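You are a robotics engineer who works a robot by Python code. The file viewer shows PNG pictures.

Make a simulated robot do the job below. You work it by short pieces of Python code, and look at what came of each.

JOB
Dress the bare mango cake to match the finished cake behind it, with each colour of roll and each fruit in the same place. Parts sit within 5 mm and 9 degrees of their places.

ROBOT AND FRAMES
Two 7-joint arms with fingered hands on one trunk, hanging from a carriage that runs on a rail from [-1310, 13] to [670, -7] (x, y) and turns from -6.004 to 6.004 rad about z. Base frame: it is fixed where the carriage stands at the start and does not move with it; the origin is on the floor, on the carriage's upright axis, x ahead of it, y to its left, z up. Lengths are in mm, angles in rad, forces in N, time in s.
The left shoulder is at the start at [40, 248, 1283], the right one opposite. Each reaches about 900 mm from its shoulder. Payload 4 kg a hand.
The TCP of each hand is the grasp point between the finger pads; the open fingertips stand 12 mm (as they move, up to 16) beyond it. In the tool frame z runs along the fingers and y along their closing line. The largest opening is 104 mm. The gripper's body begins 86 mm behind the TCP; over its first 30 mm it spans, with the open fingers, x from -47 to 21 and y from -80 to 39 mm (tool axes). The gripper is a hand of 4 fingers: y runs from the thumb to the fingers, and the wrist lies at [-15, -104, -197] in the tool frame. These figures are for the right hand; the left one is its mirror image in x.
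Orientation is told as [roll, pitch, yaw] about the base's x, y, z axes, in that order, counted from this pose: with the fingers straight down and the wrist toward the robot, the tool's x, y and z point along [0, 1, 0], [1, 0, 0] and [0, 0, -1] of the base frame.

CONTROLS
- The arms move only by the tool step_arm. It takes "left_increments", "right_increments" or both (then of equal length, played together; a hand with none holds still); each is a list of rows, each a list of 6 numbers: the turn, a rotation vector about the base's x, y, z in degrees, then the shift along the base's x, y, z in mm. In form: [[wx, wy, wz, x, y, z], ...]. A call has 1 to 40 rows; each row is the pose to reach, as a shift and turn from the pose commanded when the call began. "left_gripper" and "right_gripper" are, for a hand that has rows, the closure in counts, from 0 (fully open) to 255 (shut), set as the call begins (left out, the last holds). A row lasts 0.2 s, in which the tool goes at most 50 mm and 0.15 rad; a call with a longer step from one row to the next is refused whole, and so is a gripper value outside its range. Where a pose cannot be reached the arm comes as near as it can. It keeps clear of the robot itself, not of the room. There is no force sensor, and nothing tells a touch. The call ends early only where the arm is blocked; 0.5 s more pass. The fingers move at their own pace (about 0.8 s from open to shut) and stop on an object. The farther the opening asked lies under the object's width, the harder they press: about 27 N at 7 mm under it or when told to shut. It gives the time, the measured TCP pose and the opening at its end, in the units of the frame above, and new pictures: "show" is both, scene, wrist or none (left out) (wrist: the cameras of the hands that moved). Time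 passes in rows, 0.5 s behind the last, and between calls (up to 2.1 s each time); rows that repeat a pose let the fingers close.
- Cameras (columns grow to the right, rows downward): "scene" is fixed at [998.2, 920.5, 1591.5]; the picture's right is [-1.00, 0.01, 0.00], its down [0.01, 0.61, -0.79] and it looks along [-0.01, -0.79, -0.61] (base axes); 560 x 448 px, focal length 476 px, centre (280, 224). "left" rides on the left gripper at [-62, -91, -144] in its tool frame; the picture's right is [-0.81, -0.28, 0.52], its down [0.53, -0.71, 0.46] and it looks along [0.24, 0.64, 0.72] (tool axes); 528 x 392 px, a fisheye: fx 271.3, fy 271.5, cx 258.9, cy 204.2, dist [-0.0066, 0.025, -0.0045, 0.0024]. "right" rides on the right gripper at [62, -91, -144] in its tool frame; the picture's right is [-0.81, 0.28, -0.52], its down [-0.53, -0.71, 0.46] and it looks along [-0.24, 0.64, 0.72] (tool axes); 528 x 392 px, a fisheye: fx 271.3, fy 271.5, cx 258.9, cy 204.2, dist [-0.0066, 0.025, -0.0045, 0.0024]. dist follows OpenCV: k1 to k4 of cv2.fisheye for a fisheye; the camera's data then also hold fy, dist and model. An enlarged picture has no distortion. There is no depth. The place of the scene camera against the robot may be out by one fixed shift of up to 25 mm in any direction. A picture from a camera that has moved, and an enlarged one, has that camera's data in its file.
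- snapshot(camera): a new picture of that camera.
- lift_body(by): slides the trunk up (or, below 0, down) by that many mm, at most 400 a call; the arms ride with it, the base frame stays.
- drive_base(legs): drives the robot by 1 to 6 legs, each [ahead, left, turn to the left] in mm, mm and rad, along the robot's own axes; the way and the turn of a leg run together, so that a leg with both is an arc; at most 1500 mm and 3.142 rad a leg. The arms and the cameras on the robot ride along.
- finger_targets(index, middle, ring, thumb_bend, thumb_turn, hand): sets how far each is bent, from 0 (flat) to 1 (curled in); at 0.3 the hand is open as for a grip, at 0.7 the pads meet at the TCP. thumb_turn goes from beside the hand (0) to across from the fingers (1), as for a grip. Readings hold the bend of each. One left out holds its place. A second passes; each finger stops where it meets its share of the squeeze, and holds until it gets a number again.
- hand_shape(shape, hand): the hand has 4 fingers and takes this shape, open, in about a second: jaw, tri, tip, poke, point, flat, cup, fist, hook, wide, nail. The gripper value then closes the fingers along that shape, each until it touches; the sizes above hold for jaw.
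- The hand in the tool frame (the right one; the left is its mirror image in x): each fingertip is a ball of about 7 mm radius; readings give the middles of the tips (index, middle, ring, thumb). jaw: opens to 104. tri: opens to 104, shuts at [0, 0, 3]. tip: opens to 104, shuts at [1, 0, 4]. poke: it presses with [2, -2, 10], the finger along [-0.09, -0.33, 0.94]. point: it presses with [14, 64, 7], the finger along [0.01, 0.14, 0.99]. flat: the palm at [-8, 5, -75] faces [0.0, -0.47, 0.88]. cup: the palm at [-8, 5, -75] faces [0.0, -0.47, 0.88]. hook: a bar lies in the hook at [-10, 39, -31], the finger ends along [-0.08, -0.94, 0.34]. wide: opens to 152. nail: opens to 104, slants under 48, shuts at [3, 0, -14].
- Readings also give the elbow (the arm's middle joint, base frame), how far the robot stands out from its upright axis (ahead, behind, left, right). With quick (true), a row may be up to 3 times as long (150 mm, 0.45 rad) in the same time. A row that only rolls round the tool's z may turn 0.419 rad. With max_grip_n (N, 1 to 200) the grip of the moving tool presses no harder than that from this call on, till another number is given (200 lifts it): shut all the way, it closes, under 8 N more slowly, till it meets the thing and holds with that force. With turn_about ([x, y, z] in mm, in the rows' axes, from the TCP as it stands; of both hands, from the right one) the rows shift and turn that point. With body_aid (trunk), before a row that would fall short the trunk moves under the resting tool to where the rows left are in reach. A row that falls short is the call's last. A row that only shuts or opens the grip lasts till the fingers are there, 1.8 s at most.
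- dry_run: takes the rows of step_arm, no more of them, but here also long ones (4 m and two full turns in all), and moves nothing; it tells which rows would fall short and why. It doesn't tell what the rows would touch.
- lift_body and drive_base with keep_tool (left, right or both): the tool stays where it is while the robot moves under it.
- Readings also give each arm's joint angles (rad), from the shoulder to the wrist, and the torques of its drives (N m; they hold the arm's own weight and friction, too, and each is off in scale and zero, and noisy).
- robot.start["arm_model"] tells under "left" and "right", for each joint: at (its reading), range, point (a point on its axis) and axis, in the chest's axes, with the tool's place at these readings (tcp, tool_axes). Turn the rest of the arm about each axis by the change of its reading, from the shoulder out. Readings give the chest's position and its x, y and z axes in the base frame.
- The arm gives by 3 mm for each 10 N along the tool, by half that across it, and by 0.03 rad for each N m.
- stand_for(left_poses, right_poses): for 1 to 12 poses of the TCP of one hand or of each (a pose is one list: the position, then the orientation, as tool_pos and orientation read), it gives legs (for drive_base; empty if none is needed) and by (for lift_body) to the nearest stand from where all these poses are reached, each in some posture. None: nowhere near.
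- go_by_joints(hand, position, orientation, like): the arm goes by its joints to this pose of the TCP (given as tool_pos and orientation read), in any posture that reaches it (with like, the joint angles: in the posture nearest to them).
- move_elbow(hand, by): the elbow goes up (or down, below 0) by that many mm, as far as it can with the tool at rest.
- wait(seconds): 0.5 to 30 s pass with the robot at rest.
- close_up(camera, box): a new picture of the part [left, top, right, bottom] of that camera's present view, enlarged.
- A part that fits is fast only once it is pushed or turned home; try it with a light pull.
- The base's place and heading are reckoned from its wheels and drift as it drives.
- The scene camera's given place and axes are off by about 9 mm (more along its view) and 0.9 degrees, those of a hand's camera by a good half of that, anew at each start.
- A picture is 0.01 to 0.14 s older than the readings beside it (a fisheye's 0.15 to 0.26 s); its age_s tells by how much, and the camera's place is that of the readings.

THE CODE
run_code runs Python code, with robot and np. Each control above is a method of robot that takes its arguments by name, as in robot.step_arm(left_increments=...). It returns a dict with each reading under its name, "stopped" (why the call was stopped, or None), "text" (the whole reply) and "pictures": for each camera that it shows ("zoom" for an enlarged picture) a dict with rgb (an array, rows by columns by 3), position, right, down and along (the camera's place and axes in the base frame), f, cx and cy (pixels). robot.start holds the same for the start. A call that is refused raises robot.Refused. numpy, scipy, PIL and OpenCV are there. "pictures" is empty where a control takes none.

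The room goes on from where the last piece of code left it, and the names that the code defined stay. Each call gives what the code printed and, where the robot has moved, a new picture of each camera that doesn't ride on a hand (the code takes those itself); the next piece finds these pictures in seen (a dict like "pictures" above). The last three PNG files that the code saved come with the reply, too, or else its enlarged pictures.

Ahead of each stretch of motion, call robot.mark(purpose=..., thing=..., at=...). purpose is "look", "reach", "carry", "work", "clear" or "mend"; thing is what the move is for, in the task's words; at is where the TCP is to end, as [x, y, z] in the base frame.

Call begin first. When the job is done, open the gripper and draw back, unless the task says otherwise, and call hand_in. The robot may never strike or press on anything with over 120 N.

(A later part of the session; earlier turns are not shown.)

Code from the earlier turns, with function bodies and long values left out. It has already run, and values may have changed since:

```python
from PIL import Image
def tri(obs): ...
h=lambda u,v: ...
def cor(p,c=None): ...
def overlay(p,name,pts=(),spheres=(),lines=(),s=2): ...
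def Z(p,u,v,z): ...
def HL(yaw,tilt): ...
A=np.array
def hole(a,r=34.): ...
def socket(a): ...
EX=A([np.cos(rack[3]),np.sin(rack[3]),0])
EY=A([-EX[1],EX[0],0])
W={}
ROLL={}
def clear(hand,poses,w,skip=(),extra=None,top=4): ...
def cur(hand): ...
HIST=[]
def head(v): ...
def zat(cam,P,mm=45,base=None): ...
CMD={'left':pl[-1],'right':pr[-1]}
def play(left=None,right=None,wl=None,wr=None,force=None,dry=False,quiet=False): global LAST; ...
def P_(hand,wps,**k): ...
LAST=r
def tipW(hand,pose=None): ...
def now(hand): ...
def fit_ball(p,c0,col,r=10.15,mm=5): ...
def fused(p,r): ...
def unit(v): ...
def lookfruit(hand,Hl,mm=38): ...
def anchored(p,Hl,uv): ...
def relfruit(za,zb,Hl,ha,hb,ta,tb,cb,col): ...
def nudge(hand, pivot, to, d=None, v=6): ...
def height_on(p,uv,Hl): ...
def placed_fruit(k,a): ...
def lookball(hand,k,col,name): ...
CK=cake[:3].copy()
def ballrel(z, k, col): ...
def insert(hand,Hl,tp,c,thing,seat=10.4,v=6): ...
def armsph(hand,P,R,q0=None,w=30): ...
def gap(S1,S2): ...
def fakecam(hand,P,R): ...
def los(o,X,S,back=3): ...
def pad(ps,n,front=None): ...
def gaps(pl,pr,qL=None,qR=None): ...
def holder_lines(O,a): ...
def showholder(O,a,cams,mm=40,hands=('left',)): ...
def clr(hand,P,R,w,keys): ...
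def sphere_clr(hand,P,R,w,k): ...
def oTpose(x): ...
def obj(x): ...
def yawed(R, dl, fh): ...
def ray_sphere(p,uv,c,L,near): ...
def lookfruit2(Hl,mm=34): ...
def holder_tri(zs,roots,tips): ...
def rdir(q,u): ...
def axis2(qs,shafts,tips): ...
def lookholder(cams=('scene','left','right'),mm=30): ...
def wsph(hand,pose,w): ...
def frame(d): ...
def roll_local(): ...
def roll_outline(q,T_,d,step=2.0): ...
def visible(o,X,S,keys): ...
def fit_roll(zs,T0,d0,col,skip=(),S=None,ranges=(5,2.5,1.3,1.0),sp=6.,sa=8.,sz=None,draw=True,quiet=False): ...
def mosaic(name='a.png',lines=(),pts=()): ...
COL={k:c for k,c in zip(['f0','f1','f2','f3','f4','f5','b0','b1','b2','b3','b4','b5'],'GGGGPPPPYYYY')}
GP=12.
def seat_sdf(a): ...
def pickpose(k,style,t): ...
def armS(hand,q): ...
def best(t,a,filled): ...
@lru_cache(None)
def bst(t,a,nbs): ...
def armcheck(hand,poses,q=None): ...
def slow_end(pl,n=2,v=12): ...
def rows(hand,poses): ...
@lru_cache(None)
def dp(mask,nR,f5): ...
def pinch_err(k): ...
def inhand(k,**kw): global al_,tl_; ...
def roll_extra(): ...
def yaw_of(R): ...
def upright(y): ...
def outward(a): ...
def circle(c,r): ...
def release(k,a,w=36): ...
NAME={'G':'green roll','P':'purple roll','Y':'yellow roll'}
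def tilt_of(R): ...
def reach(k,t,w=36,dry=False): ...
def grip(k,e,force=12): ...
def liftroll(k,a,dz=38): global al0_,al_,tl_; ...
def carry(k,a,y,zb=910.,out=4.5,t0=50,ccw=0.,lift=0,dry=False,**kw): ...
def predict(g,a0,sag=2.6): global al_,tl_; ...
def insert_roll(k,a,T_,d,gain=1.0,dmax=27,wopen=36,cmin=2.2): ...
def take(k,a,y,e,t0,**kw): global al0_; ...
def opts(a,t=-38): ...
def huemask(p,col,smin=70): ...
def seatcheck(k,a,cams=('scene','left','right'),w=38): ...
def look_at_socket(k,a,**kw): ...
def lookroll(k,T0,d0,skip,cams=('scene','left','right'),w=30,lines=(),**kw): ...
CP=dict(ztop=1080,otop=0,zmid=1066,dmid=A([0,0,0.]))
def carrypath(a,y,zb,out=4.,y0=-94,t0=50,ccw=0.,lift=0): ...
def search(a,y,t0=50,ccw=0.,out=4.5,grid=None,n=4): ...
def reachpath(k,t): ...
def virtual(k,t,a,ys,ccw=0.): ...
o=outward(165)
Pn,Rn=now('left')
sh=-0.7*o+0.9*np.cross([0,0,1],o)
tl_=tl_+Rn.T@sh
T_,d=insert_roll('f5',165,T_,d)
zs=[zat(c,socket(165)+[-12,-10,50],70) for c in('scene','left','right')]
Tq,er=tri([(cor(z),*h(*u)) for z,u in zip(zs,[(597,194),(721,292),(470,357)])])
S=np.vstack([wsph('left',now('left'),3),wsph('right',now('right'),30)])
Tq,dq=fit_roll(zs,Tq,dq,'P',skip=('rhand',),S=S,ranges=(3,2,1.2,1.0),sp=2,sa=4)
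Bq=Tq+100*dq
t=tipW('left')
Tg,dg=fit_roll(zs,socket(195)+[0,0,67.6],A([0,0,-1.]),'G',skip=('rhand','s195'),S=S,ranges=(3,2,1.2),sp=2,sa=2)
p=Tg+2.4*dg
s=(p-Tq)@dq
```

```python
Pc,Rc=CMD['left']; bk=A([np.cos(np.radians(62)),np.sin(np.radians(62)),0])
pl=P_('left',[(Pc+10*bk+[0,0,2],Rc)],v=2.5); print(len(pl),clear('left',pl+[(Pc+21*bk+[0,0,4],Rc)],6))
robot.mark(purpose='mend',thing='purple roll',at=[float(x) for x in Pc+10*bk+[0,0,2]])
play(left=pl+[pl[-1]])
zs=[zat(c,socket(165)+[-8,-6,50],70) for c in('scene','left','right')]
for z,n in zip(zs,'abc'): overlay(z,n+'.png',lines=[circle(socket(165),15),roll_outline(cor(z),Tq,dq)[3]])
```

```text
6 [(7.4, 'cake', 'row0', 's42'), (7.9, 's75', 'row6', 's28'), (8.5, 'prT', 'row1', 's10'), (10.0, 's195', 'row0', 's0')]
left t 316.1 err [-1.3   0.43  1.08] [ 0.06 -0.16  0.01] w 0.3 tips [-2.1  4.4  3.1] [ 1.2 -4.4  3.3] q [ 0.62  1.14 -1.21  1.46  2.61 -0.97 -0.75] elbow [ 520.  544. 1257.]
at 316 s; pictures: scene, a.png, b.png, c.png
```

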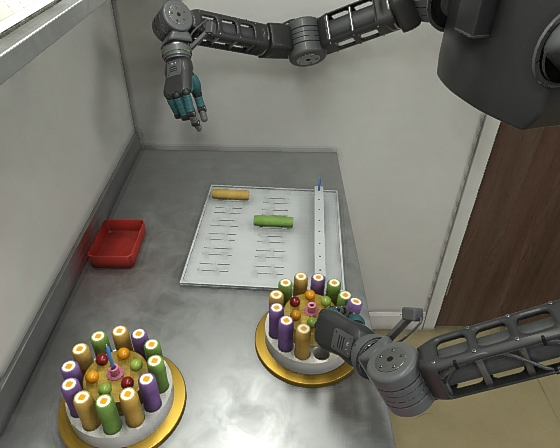

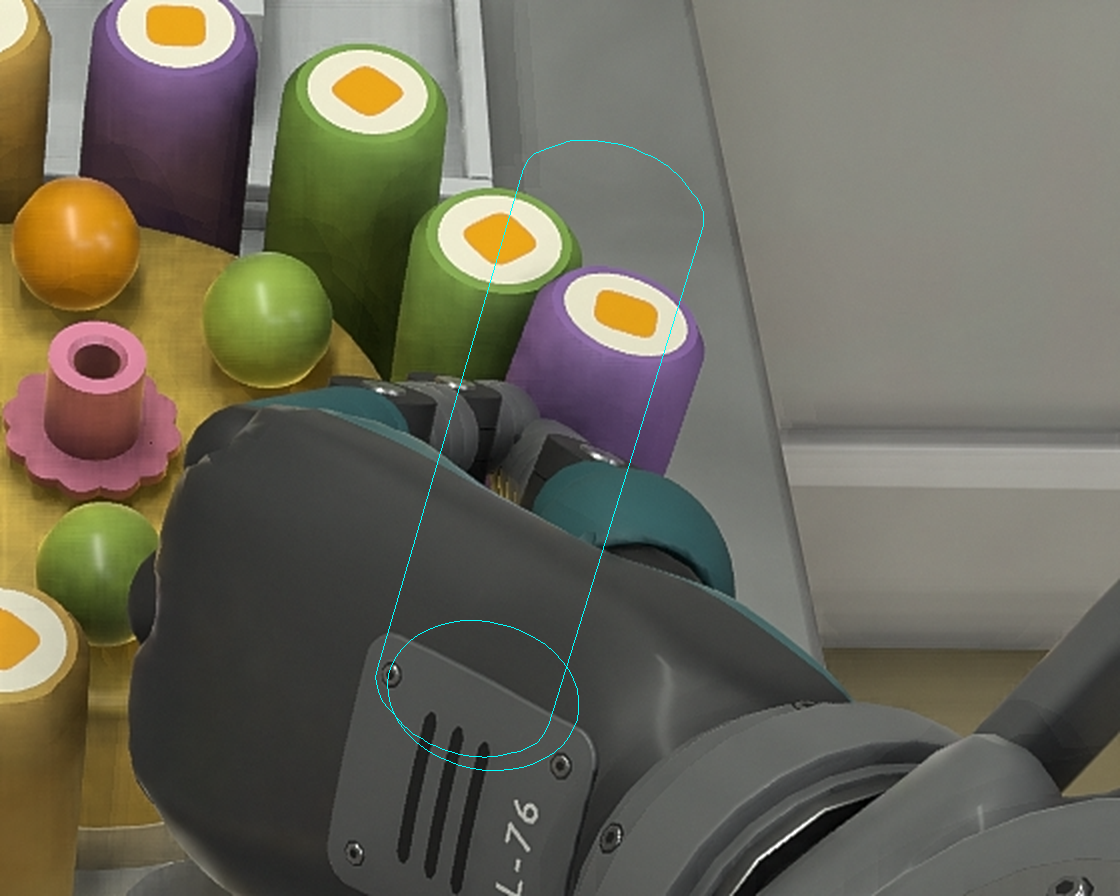

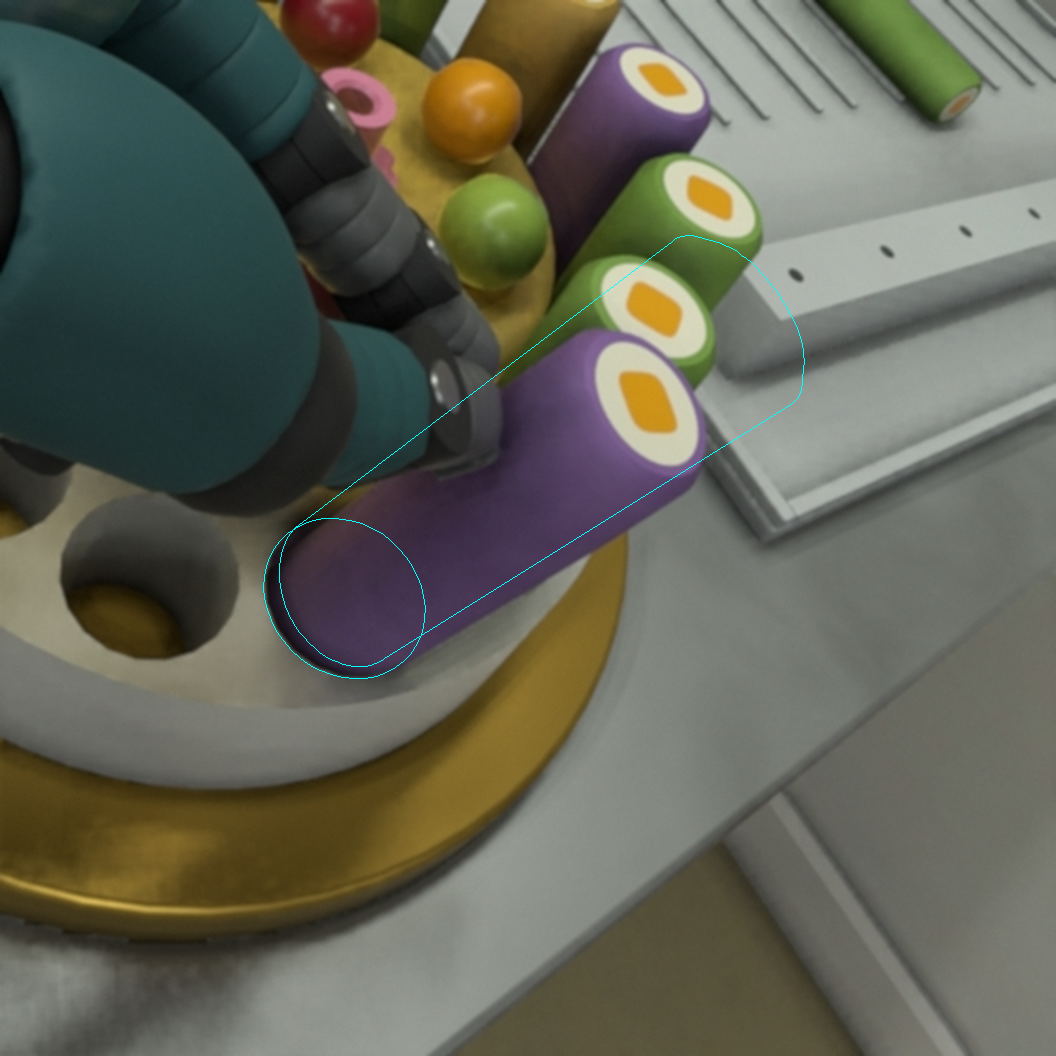

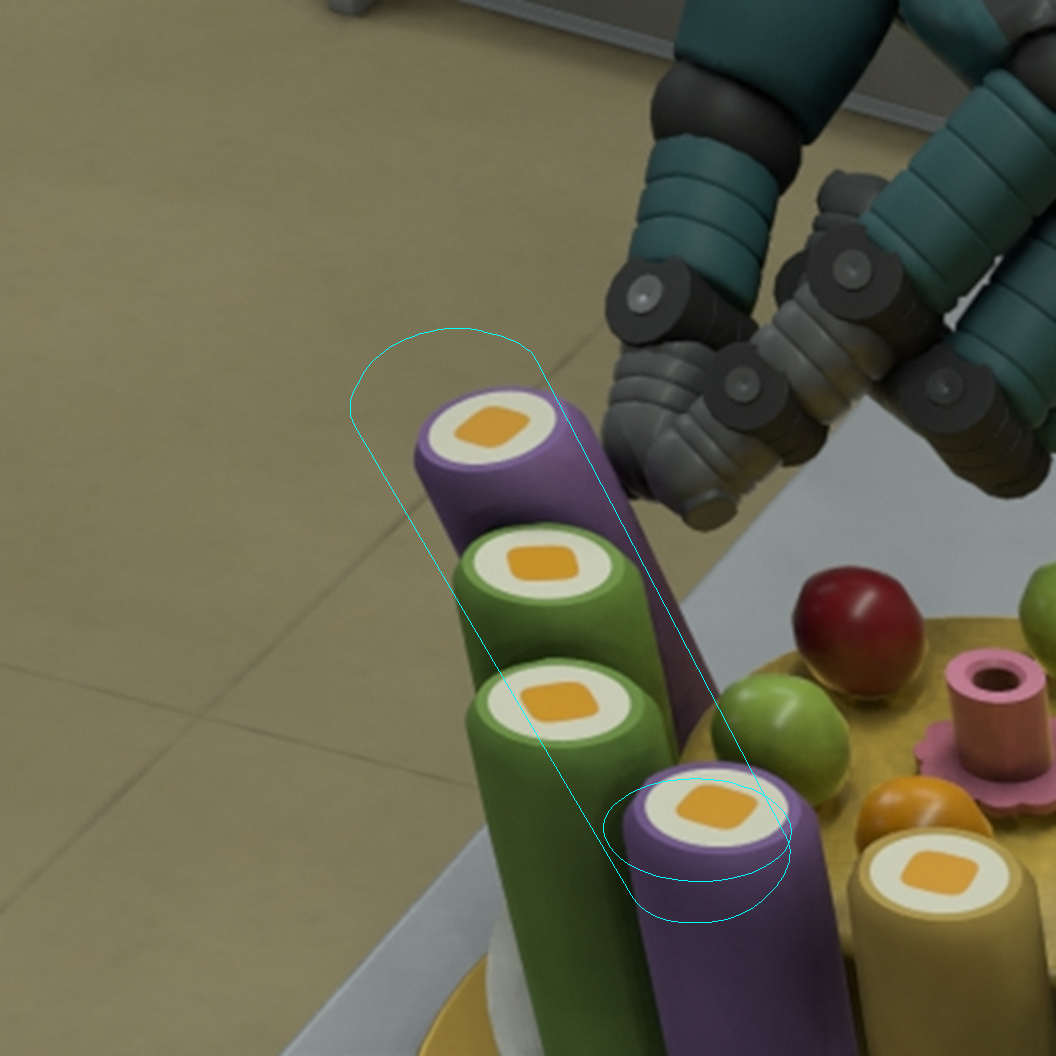

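```python
Tq,er=tri([(cor(z),*h(*u)) for z,u in zip(zs,[(626,313),(647,402),(492,427)])]); print(Tq-socket(165),er)
Pc,Rc=CMD['left']
pl=P_('left',[(Pc+14*bk+[0,0,7],Rc)],v=3.5); print(len(pl),clear('left',pl,4))
robot.mark(purpose='mend',thing='purple roll',at=[float(x) for x in Pc+14*bk+[0,0,7]])
play(left=pl+[pl[-1]])
zs=[zat(c,socket(165)+[0,0,45],70) for c in('scene','left','right')]
for z,n in zip(zs,'abc'): overlay(z,n+'.png',lines=[circle(socket(165),15),roll_outline(cor(z),socket(165)+[0,0,67.6],A([0,0,-1.]))[3]])
```

```text
[-15.47 -10.13  75.32] [0.1, 0.3, 0.2]
6 [(8.3, 's75', 'row4', 's41'), (10.8, 'prT', 'row0', 's10'), (13.4, 'cake', 'row0', 's42'), (14.3, 'pgE', 'row0', 's29')]
left t 318.2 err [-0.38 -1.23  1.18] [ 0.06 -0.16  0.01] w 0.3 tips [-2.9  4.4  4. ] [ 1.9 -3.4  2.9] q [ 0.64  1.14 -1.2   1.42  2.6  -1.01 -0.73] elbow [ 525.  546. 1258.]
at 319 s; pictures: scene, a.png, b.png, c.png
```

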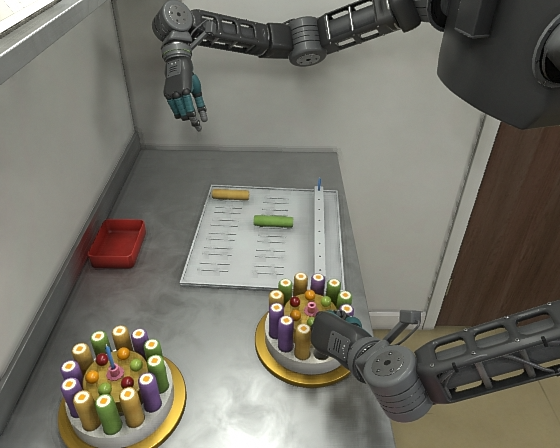

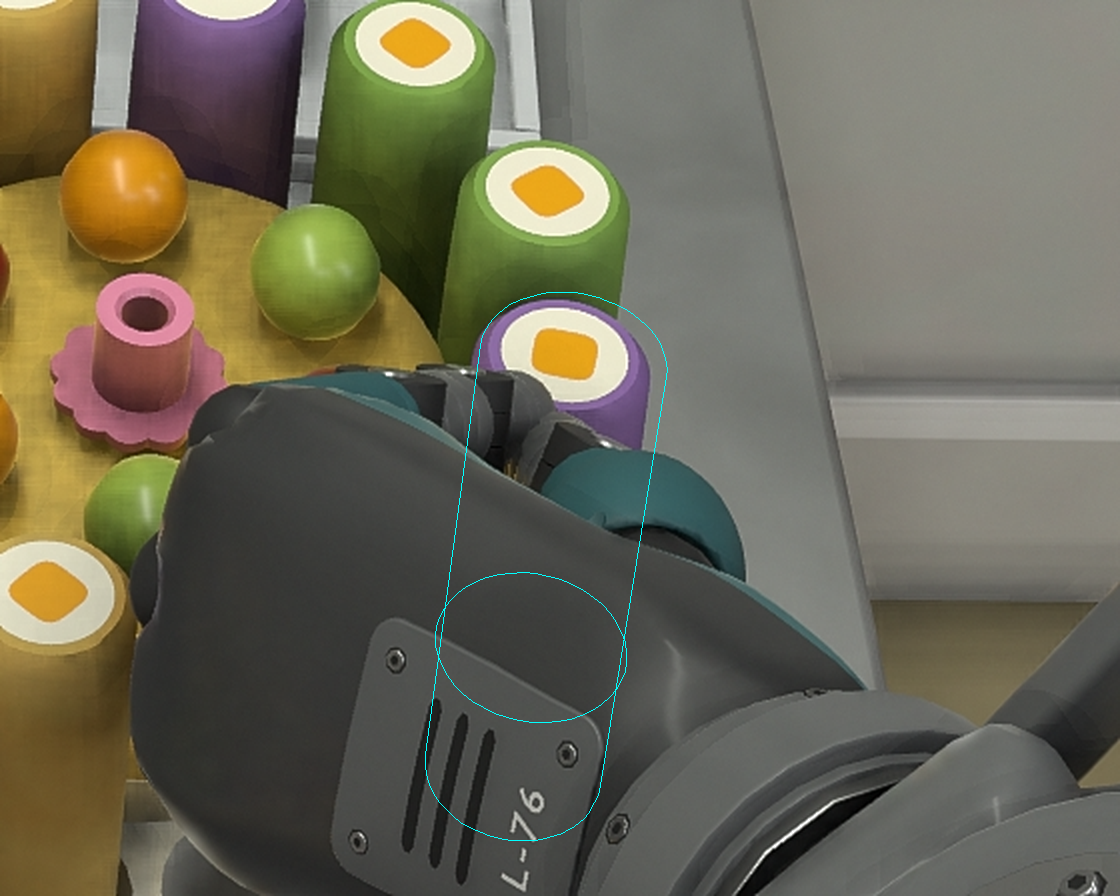

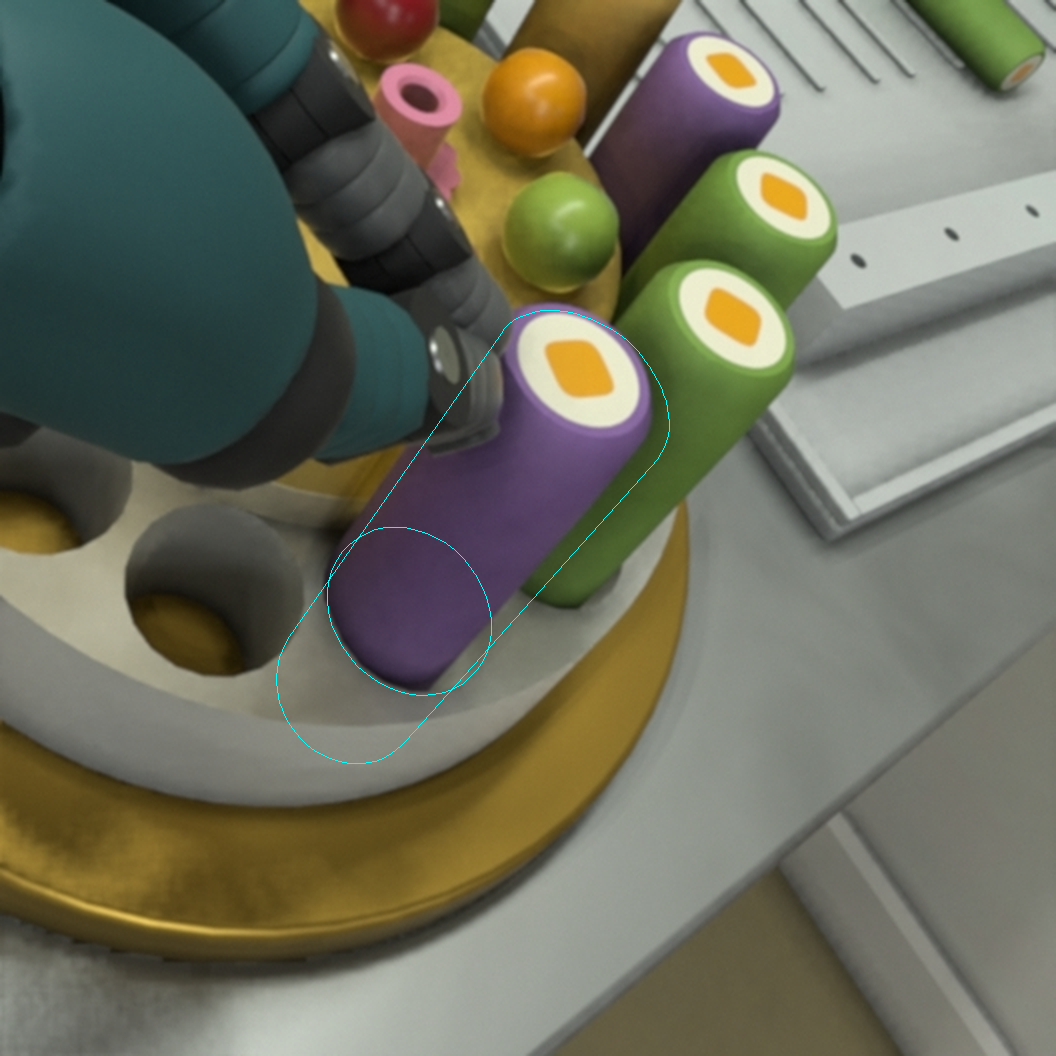

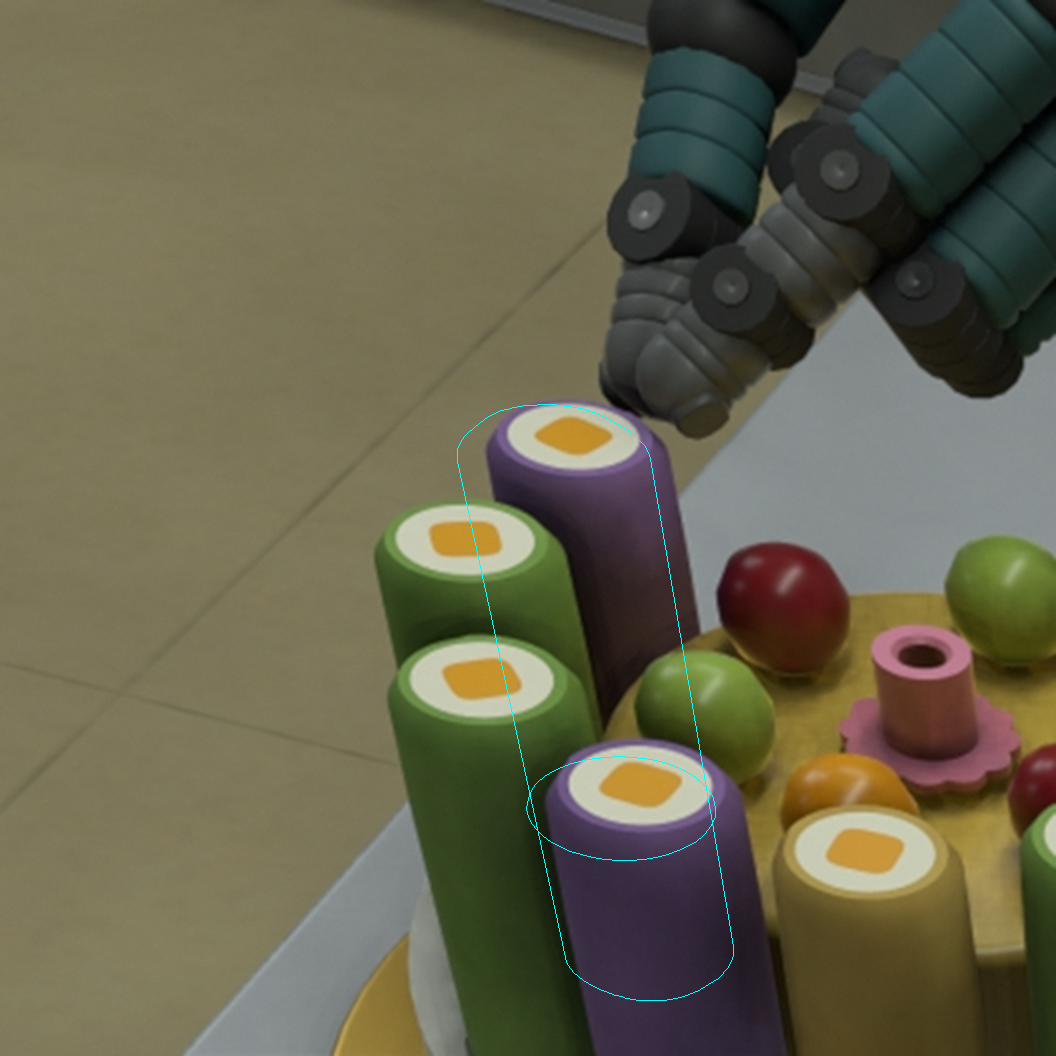

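```python
W['s165']=seat_sdf(165)
for nm,us,a in(('P165',[(565,353),(580,368),(573,436)],165),('G195',[(547,190),(733,316),(466,538)],195),('G225',[(415,43),(784,196),(481,679)],225)):
    p,er=tri([(cor(z),*h(*u)) for z,u in zip(zs,us)]); print(nm,p-socket(a),er)
z=zat('scene',CK+[0,0,-15],110)
overlay(z,'a.png',spheres=[(hole(a)+[0,0,10.5],10) for a in range(30,360,60)],lines=[circle(socket(a),15) for a in(105,135)]+[circle(CK+[0,0,19.8],7.6),circle(CK*[1,1,0]+[0,0,903.2],86)])
for a,c in zip(range(30,360,60),'ogrgor'):
    p=hole(a)+[0,0,10.5]; zz=zat('scene',p,20); u,s=fit_ball(zz,p,c,mm=3); print(a,'%.2f'%s,(Z(zz,*u,p[2])-p)[:2])
```

```text
P165 [ 2.1   1.74 68.84] [0.2, 0.5, 0.6]
G195 [ 0.56  2.23 68.91] [0.2, 0.4, 0.6]
G225 [ 0.46 -0.8  68.7 ] [0.1, 0.4, 0.5]
30 0.45 [-0.07  0.96]
90 0.13 [-0.49  0.41]
150 0.02 [-2.1   0.23]
210 0.30 [ 0.25 -0.6 ]
270 0.59 [-0.16  0.98]
330 0.07 [-0.84  1.25]
at 324 s; pictures: a.png
```

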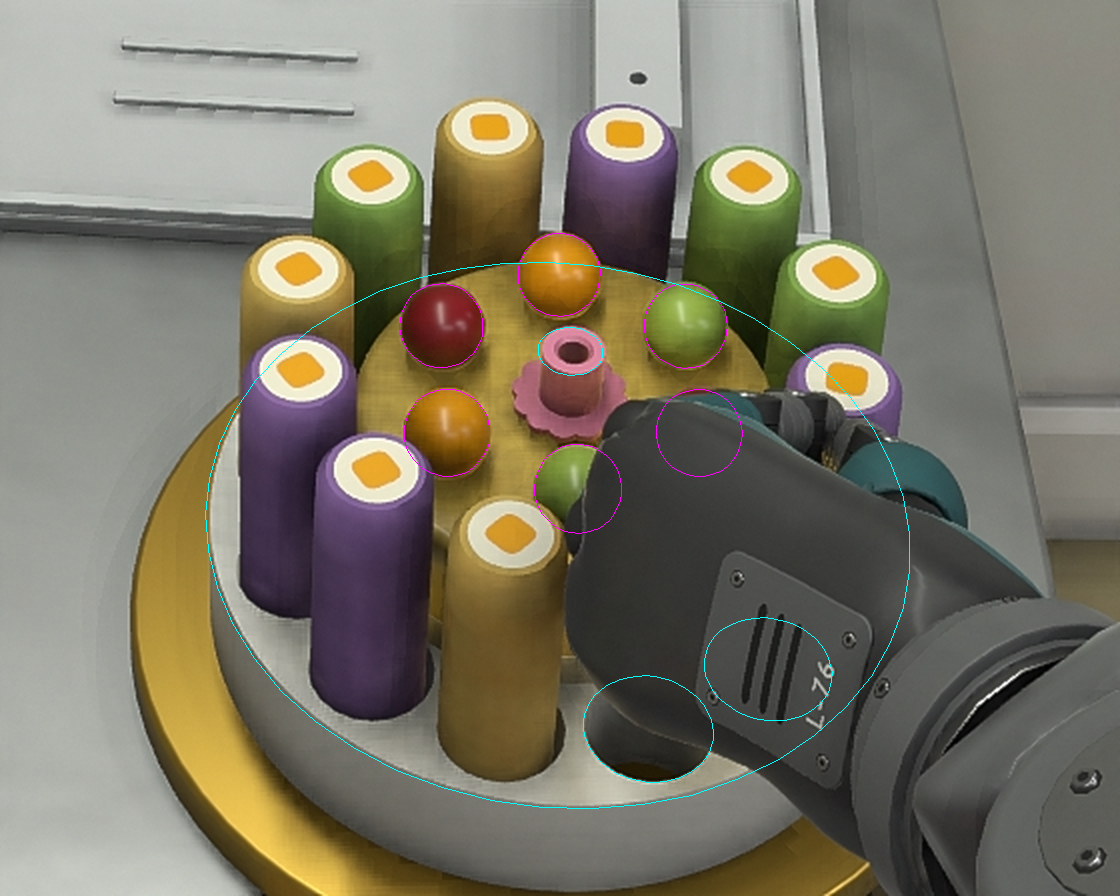

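```python
def reach(k,t,w=36,dry=False,open_=False):
    pk=pickpose(k,'I',t); Pc,Rc=CMD['left']; y0=yaw_of(Rc); t0=tilt_of(Rc); y1=yaw_of(pk[1])
    up=Pc+[0,0,42]; pre=pk[0]+[-6,0,75]; mid=(up+pre)/2; mid[2]=1030
    wps=[(up,Rc),(mid,HL((y0+y1)/2,(t0+t)/2)),(pre,HL(y1+0.04*(y0-y1),t-4)),(pk[0]+[0,0,30],pk[1])]
    pl=P_('left',wps+[(pk[0]+[0,0,-1.3],pk[1])],w=0.14,v=38); pl=slow_end(pl,2,10)
    c=clear('left',[CMD['left']]*open_+pl,w+3,top=5); print(len(pl),c,armcheck('left',pl)[:80])
    if dry: return
    assert c[0][0]>1.2 and armcheck.res[0]>5 and armcheck.res[2]<2
    tx=play(left=pl,dry=True)['text']; assert tx.startswith('every'),tx
    robot.mark(purpose='reach',thing=NAME[COL[k]],at=[float(x) for x in pk[0]])
    play(left=pl,wl=w if open_ else None); e=pinch_err(k)
    t_=tipW('left'); g=ROLL[k][0]+GP*EX; ims=[]
    for cam in('scene','left','right'):
        try: z=zat(cam,g,38); overlay(z,'tmp.png',spheres=[(t_[0],7),(t_[3],8)],pts=[g],s=1); ims.append(Image.open('tmp.png').copy())
        except Exception as ex: pass
    import os; os.remove('tmp.png')
    M=Image.new('RGB',(sum(i.width for i in ims),528)); x0=0
    for im in ims: M.paste(im,(x0,0)); x0+=im.width
    M.save('b.png'); return e
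virtual('b5',50,135,(-15,-8,0),ccw=-1.0)
e=reach('b5',50,open_=True)
```

```text
reach [(5.6, 'floor', 'row20', 's0'), (12.2, 's75', 'row0', 's42'), (13.0, 'table', 'row20', 's0')]
-15 [(8.0, 's165', 'row17', 's82'), (14.0, 's285', 'row12', 's83')] [(9.9, 's75', 'row0', 's29')]  [('rack', 79), ('candle', 101)] margin 0.22 err 0.0 elbow [ 493.  558. 1287.] q [ 0.58  1.27 -1.12  1.71  2.23 -0.65 -0.54] | every row is in reach
-8 [(8.0, 's165', 'row17', 's82'), (14.0, 's285', 'row12', 's83')] [(11.3, 'pgE', 'row0', 's0')]  [('rack', 79), ('candle', 101)] margin 0.22 err 0.0 elbow [ 480.  559. 1294.] q [ 0.5   1.31 -1.08  1.78  2.2  -0.52 -0.44] | every row is in reach
0 [(8.0, 's165', 'row17', 's82'), (14.0, 's285', 'row12', 's83')] [(8.7, 's165', 'row0', 's1')]  [('rack', 79), ('candle', 101)] margin 0.22 err 0.0 elbow [ 467.  560. 1301.] q [ 0.41  1.36 -1.03  1.86  2.1  -0.37 -0.26] | every row is in reach
25 [(2.9, 'b5', 'row25', 's1'), (4.3, 'floor', 'row25', 's0'), (8.1, 'prT', 'row0', 's0'), (8.3, 's75', 'row0', 's41'), (11.2, 's165', 'row0', 's1')] arm clear [('rack', 78), ('candle', 100)] margin 0.22 err 0.0 elbow [ 740.  220.
left t 333.8 err [-1.85  0.45 -0.61] [-0.   -0.02  0.07] w 35.1 tips [ 0.  25.6  3.4] [ -0.1 -25.5   2.1] q [ 0.8  -0.17 -1.65  0.96  0.2  -0.25 -0.35] elbow [ 738.  224. 1160.]
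pinch err along/side/up [-2.19  0.34 -1.56]
at 334 s; pictures: scene, b.png
```

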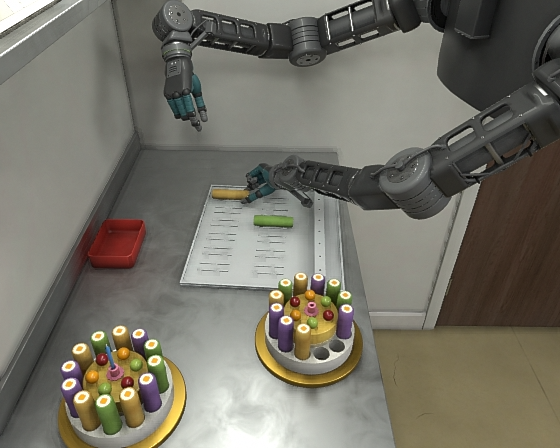

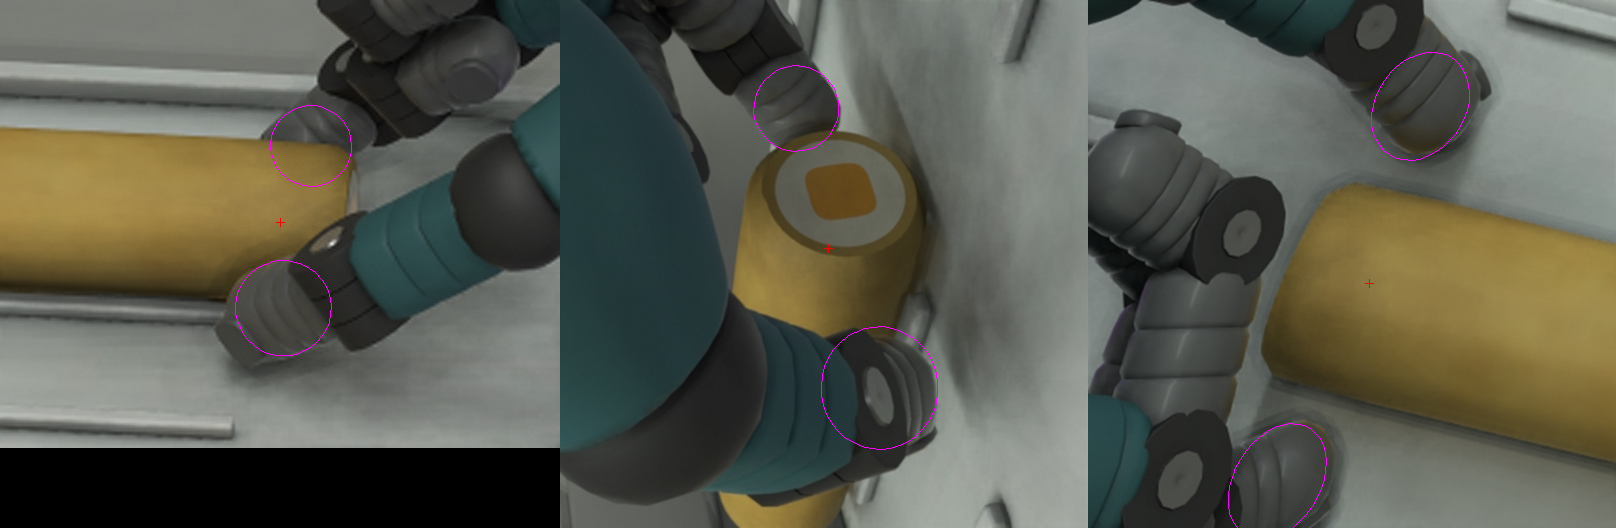

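```python
def grip(k,e,force=12):
    Pc,Rc=CMD['left']; c=-0.7*(e[0]*EX+e[1]*EY+A([0,0,e[2]]))
    play(left=P_('left',[(Pc+c,Rc)]) if np.abs(e).max()>1.5 else [CMD['left']],wl=0,force=force)
    assert 16<LAST['left_width']<30
CP.update(ztop=1084,otop=0,zmid=1068,dmid=A([0,0,0.]))
T_,d=take('b5',135,-8,e,50,ccw=0.,zb=913.,out=4.5)
```

```text
left t 334.7 err [-0.46 -0.    1.1 ] [-0.   -0.02  0.07] w 20.2 tips [-0.9 17.   3.6] [  0.7 -20.9   2.7] q [ 0.81 -0.18 -1.66  0.95  0.21 -0.25 -0.34] elbow [ 739.  220. 1163.]
 at grasp [-1.29 -1.25  4.14] [0.64 0.   0.77]
26 [(4.9, 'cake', 'row20', 's83'), (5.2, 's165', 'row18', 's83'), (12.4, 'prT', 'row19', 's83')] arm clear [('rack', 97), ('candle', 112)] margin 0.25 err 0.0 elbow [ 466.  560.
left t 340.0 err [0.23 0.12 0.86] [-0.14 -0.25  0.21] w 21.1 tips [-1.  15.7  4. ] [ -0.1 -19.9   3.2] q [ 0.39  1.36 -0.91  1.85  2.15 -0.56 -0.36] elbow [ 465.  558. 1306.]
 fit shift [ 0.94  0.91 -0.89] turn [0.48 0.5 ] sd [0.38 0.59 0.59 0.22 0.17] ['scene 40/40 rms 0.22', 'left 57/73 rms 0.21', 'right 64/78 rms 0.17'] cam [ 0.01 -0.22 -0.59  0.71  0.76 -0.58]
 in hand: top [-7.03 -0.58 -5.43] dir [0.59 0.01 0.81] turned 0.7 deg
 bottom - socket: out 3.3 ccw -0.6 up 9.5 | lean out -0.9 ccw 0.1 deg
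at 340 s; pictures: scene, a.png
```

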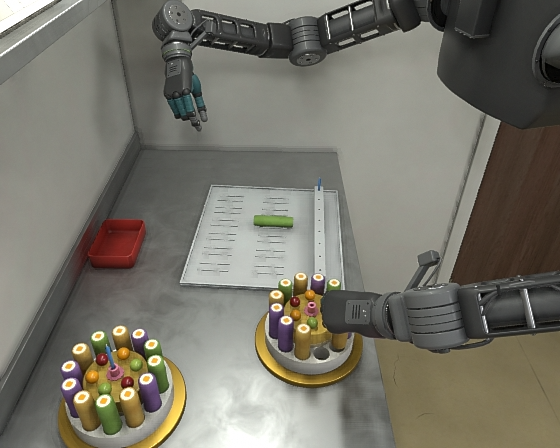

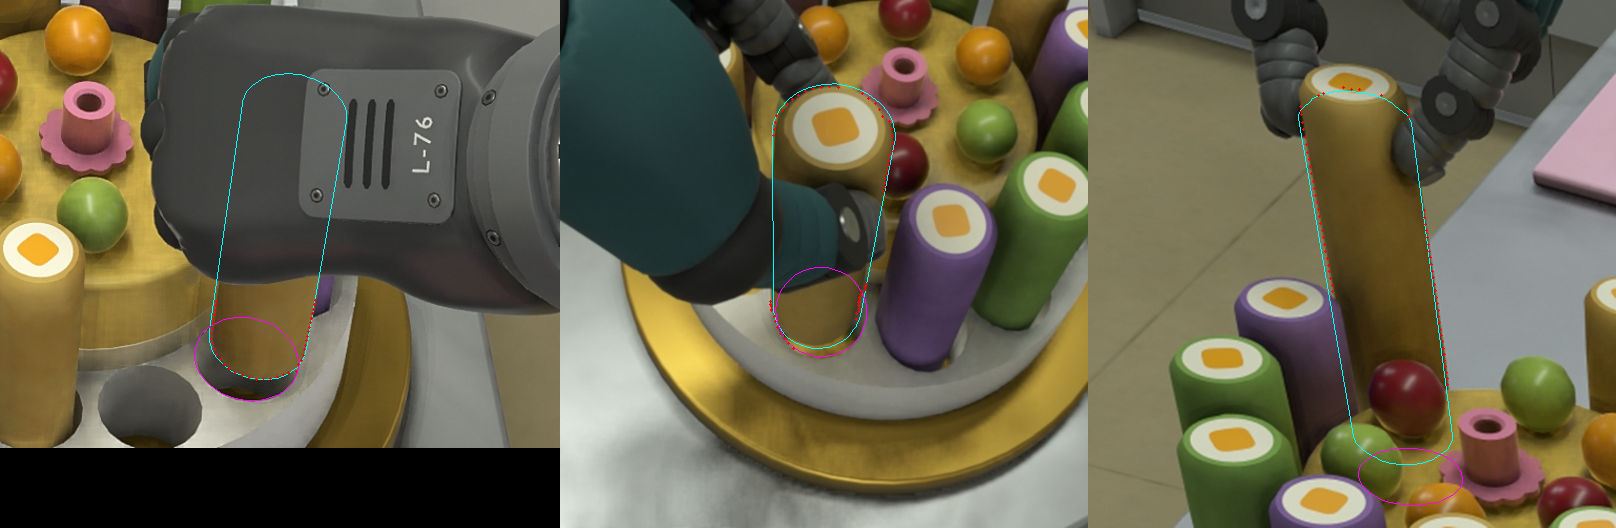

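```python
def settle(s=0.5):
    global LAST
    LAST=robot.wait(seconds=s); HIST.append(LAST); print('t',LAST['t'],'err',cur('left')[0]-CMD['left'][0])
settle()
T_,d=look_at_socket('b5',135)
```

```text
t 340.5 err [0.23 0.42 1.16]
 fit shift [0.11 0.29 0.21] turn [-0.13  0.01] sd [0.37 0.59 0.58 0.2  0.17] ['scene 41/41 rms 0.31', 'left 58/72 rms 0.25', 'right 72/78 rms 0.16'] cam [-0.04 -0.19 -0.35  0.79  0.6  -1.05]
 in hand: top [-6.91 -0.48 -5.78] dir [0.59 0.01 0.81] turned 0.1 deg
 bottom - socket: out 3.9 ccw -1.1 up 10.0 | lean out -0.7 ccw 0.1 deg
at 341 s; pictures: scene, a.png
```

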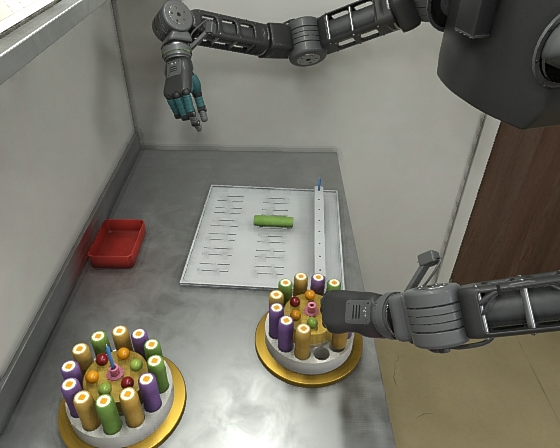

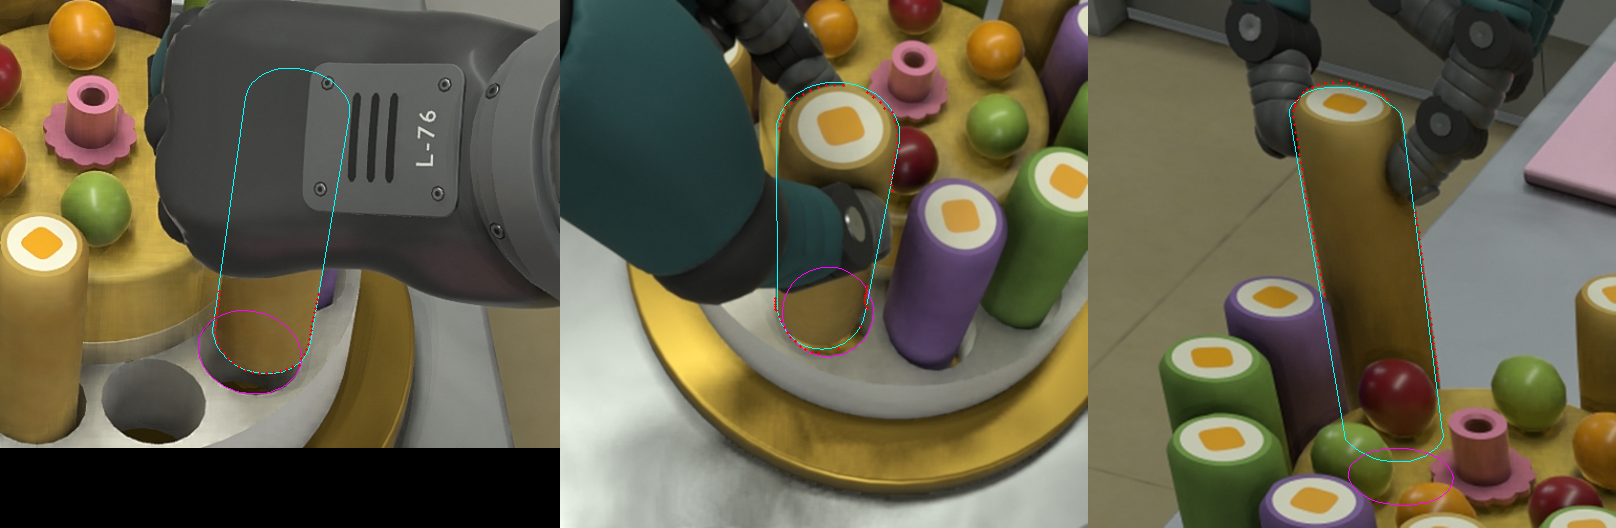

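```python
z=zat('left',socket(165)+[0,0,18],36); overlay(z,'a.png',lines=[circle(socket(165),15),circle(socket(195),15)])
z=zat('left',socket(135)+[0,0,5],30); overlay(z,'b.png',lines=[circle(socket(135),15),roll_outline(cor(z),T_,d)[3]])
```

```text
at 341 s; pictures: a.png, b.png
```

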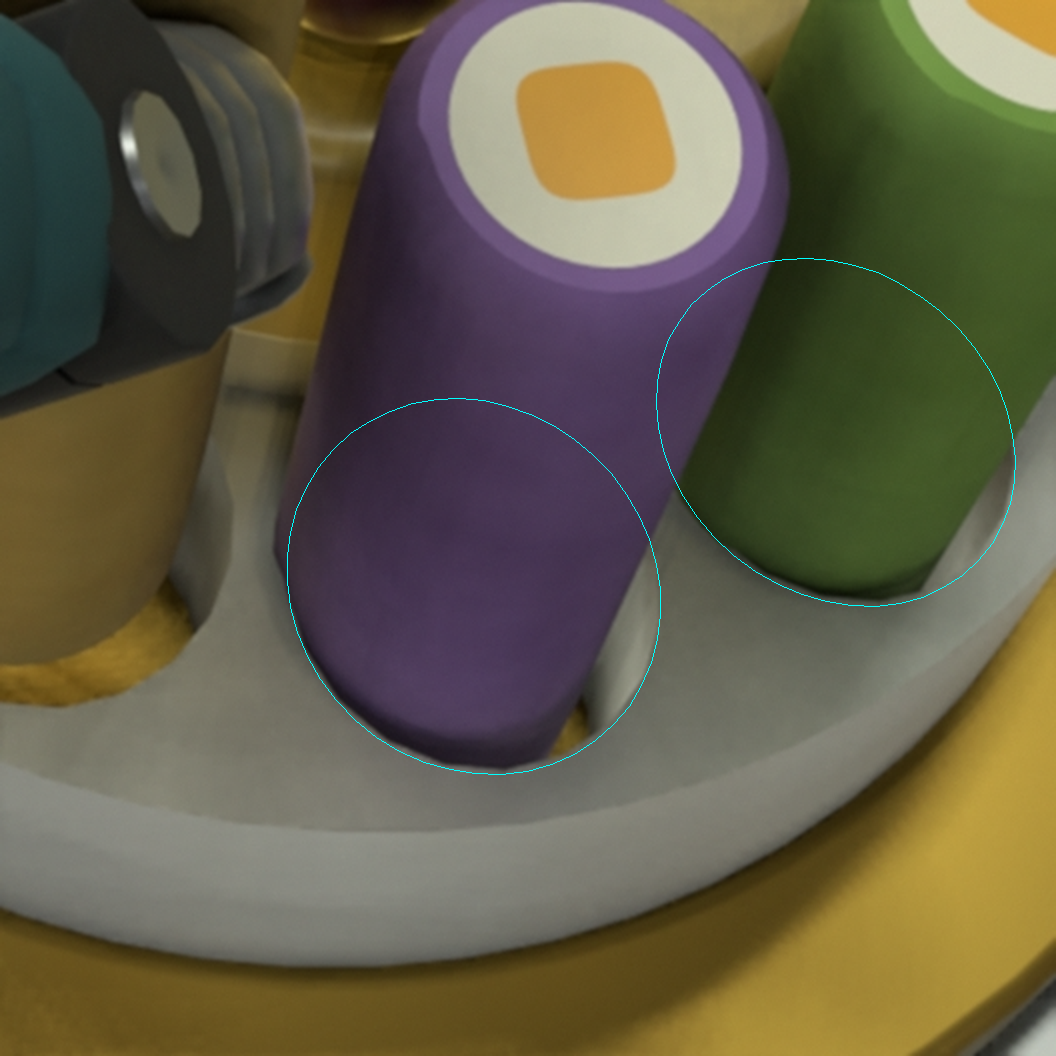

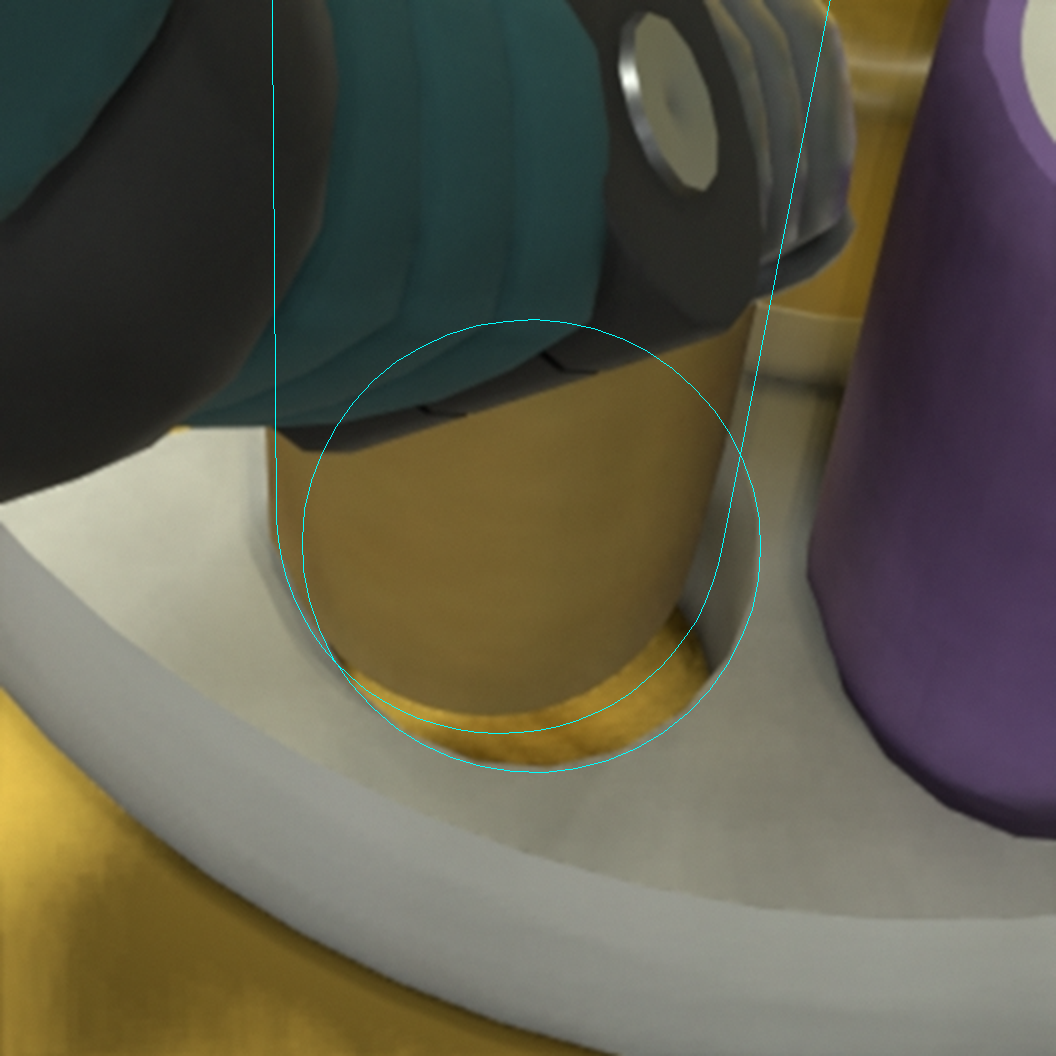

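```python
def centre(k,a,T_,d,up=4.):
    P1,R1=nudge('left',T_+100*d,socket(a)+[0,0,up],d if np.degrees(np.arccos(-d[2]))>0.6 else None)
    robot.mark(purpose='work',thing=NAME[COL[k]],at=[float(x) for x in P1-[0,0,28]])
    pl=P_('left',[(P1,R1)],v=6); play(left=pl+[pl[-1]]*2)
    T_,d=look_at_socket(k,a,ranges=(1.8,1.2,1.0))
    for cam,n in(('left','b'),('scene','c')):
        z=zat(cam,socket(a)+[0,0,5],30); overlay(z,n+'.png',lines=[circle(socket(a),15),roll_outline(cor(z),T_,d)[3]])
    return T_,d
o=outward(135); Pn,Rn=now('left'); sh=-0.5*np.cross([0,0,1],o); T_=T_+sh; tl_=tl_+Rn.T@sh
T_,d=centre('b5',135,T_,d)
```

```text
left t 341.6 err [-0.7   0.44  1.18] [-0.11 -0.15  0.32] w 21.1 tips [-0.1 17.   4. ] [ -0.5 -18.9   2.5] q [ 0.41  1.35 -0.93  1.85  2.09 -0.56 -0.31] elbow [ 471.  559. 1303.]
 fit shift [-1.06  0.08  0.32] turn [-0.28  0.03] sd [0.39 0.6  0.6  0.23 0.2 ] ['scene 43/44 rms 0.17', 'left 52/74 rms 0.16', 'right 55/66 rms 0.16'] cam [ 0.08 -0.14 -0.31  0.3   1.01 -0.37]
 in hand: top [-6.83 -1.18 -6.24] dir [0.59 0.   0.81] turned 0.3 deg
 bottom - socket: out 1.1 ccw 2.0 up 4.0 | lean out 0.2 ccw 0.3 deg
at 342 s; pictures: scene, a.png, b.png, c.png
```

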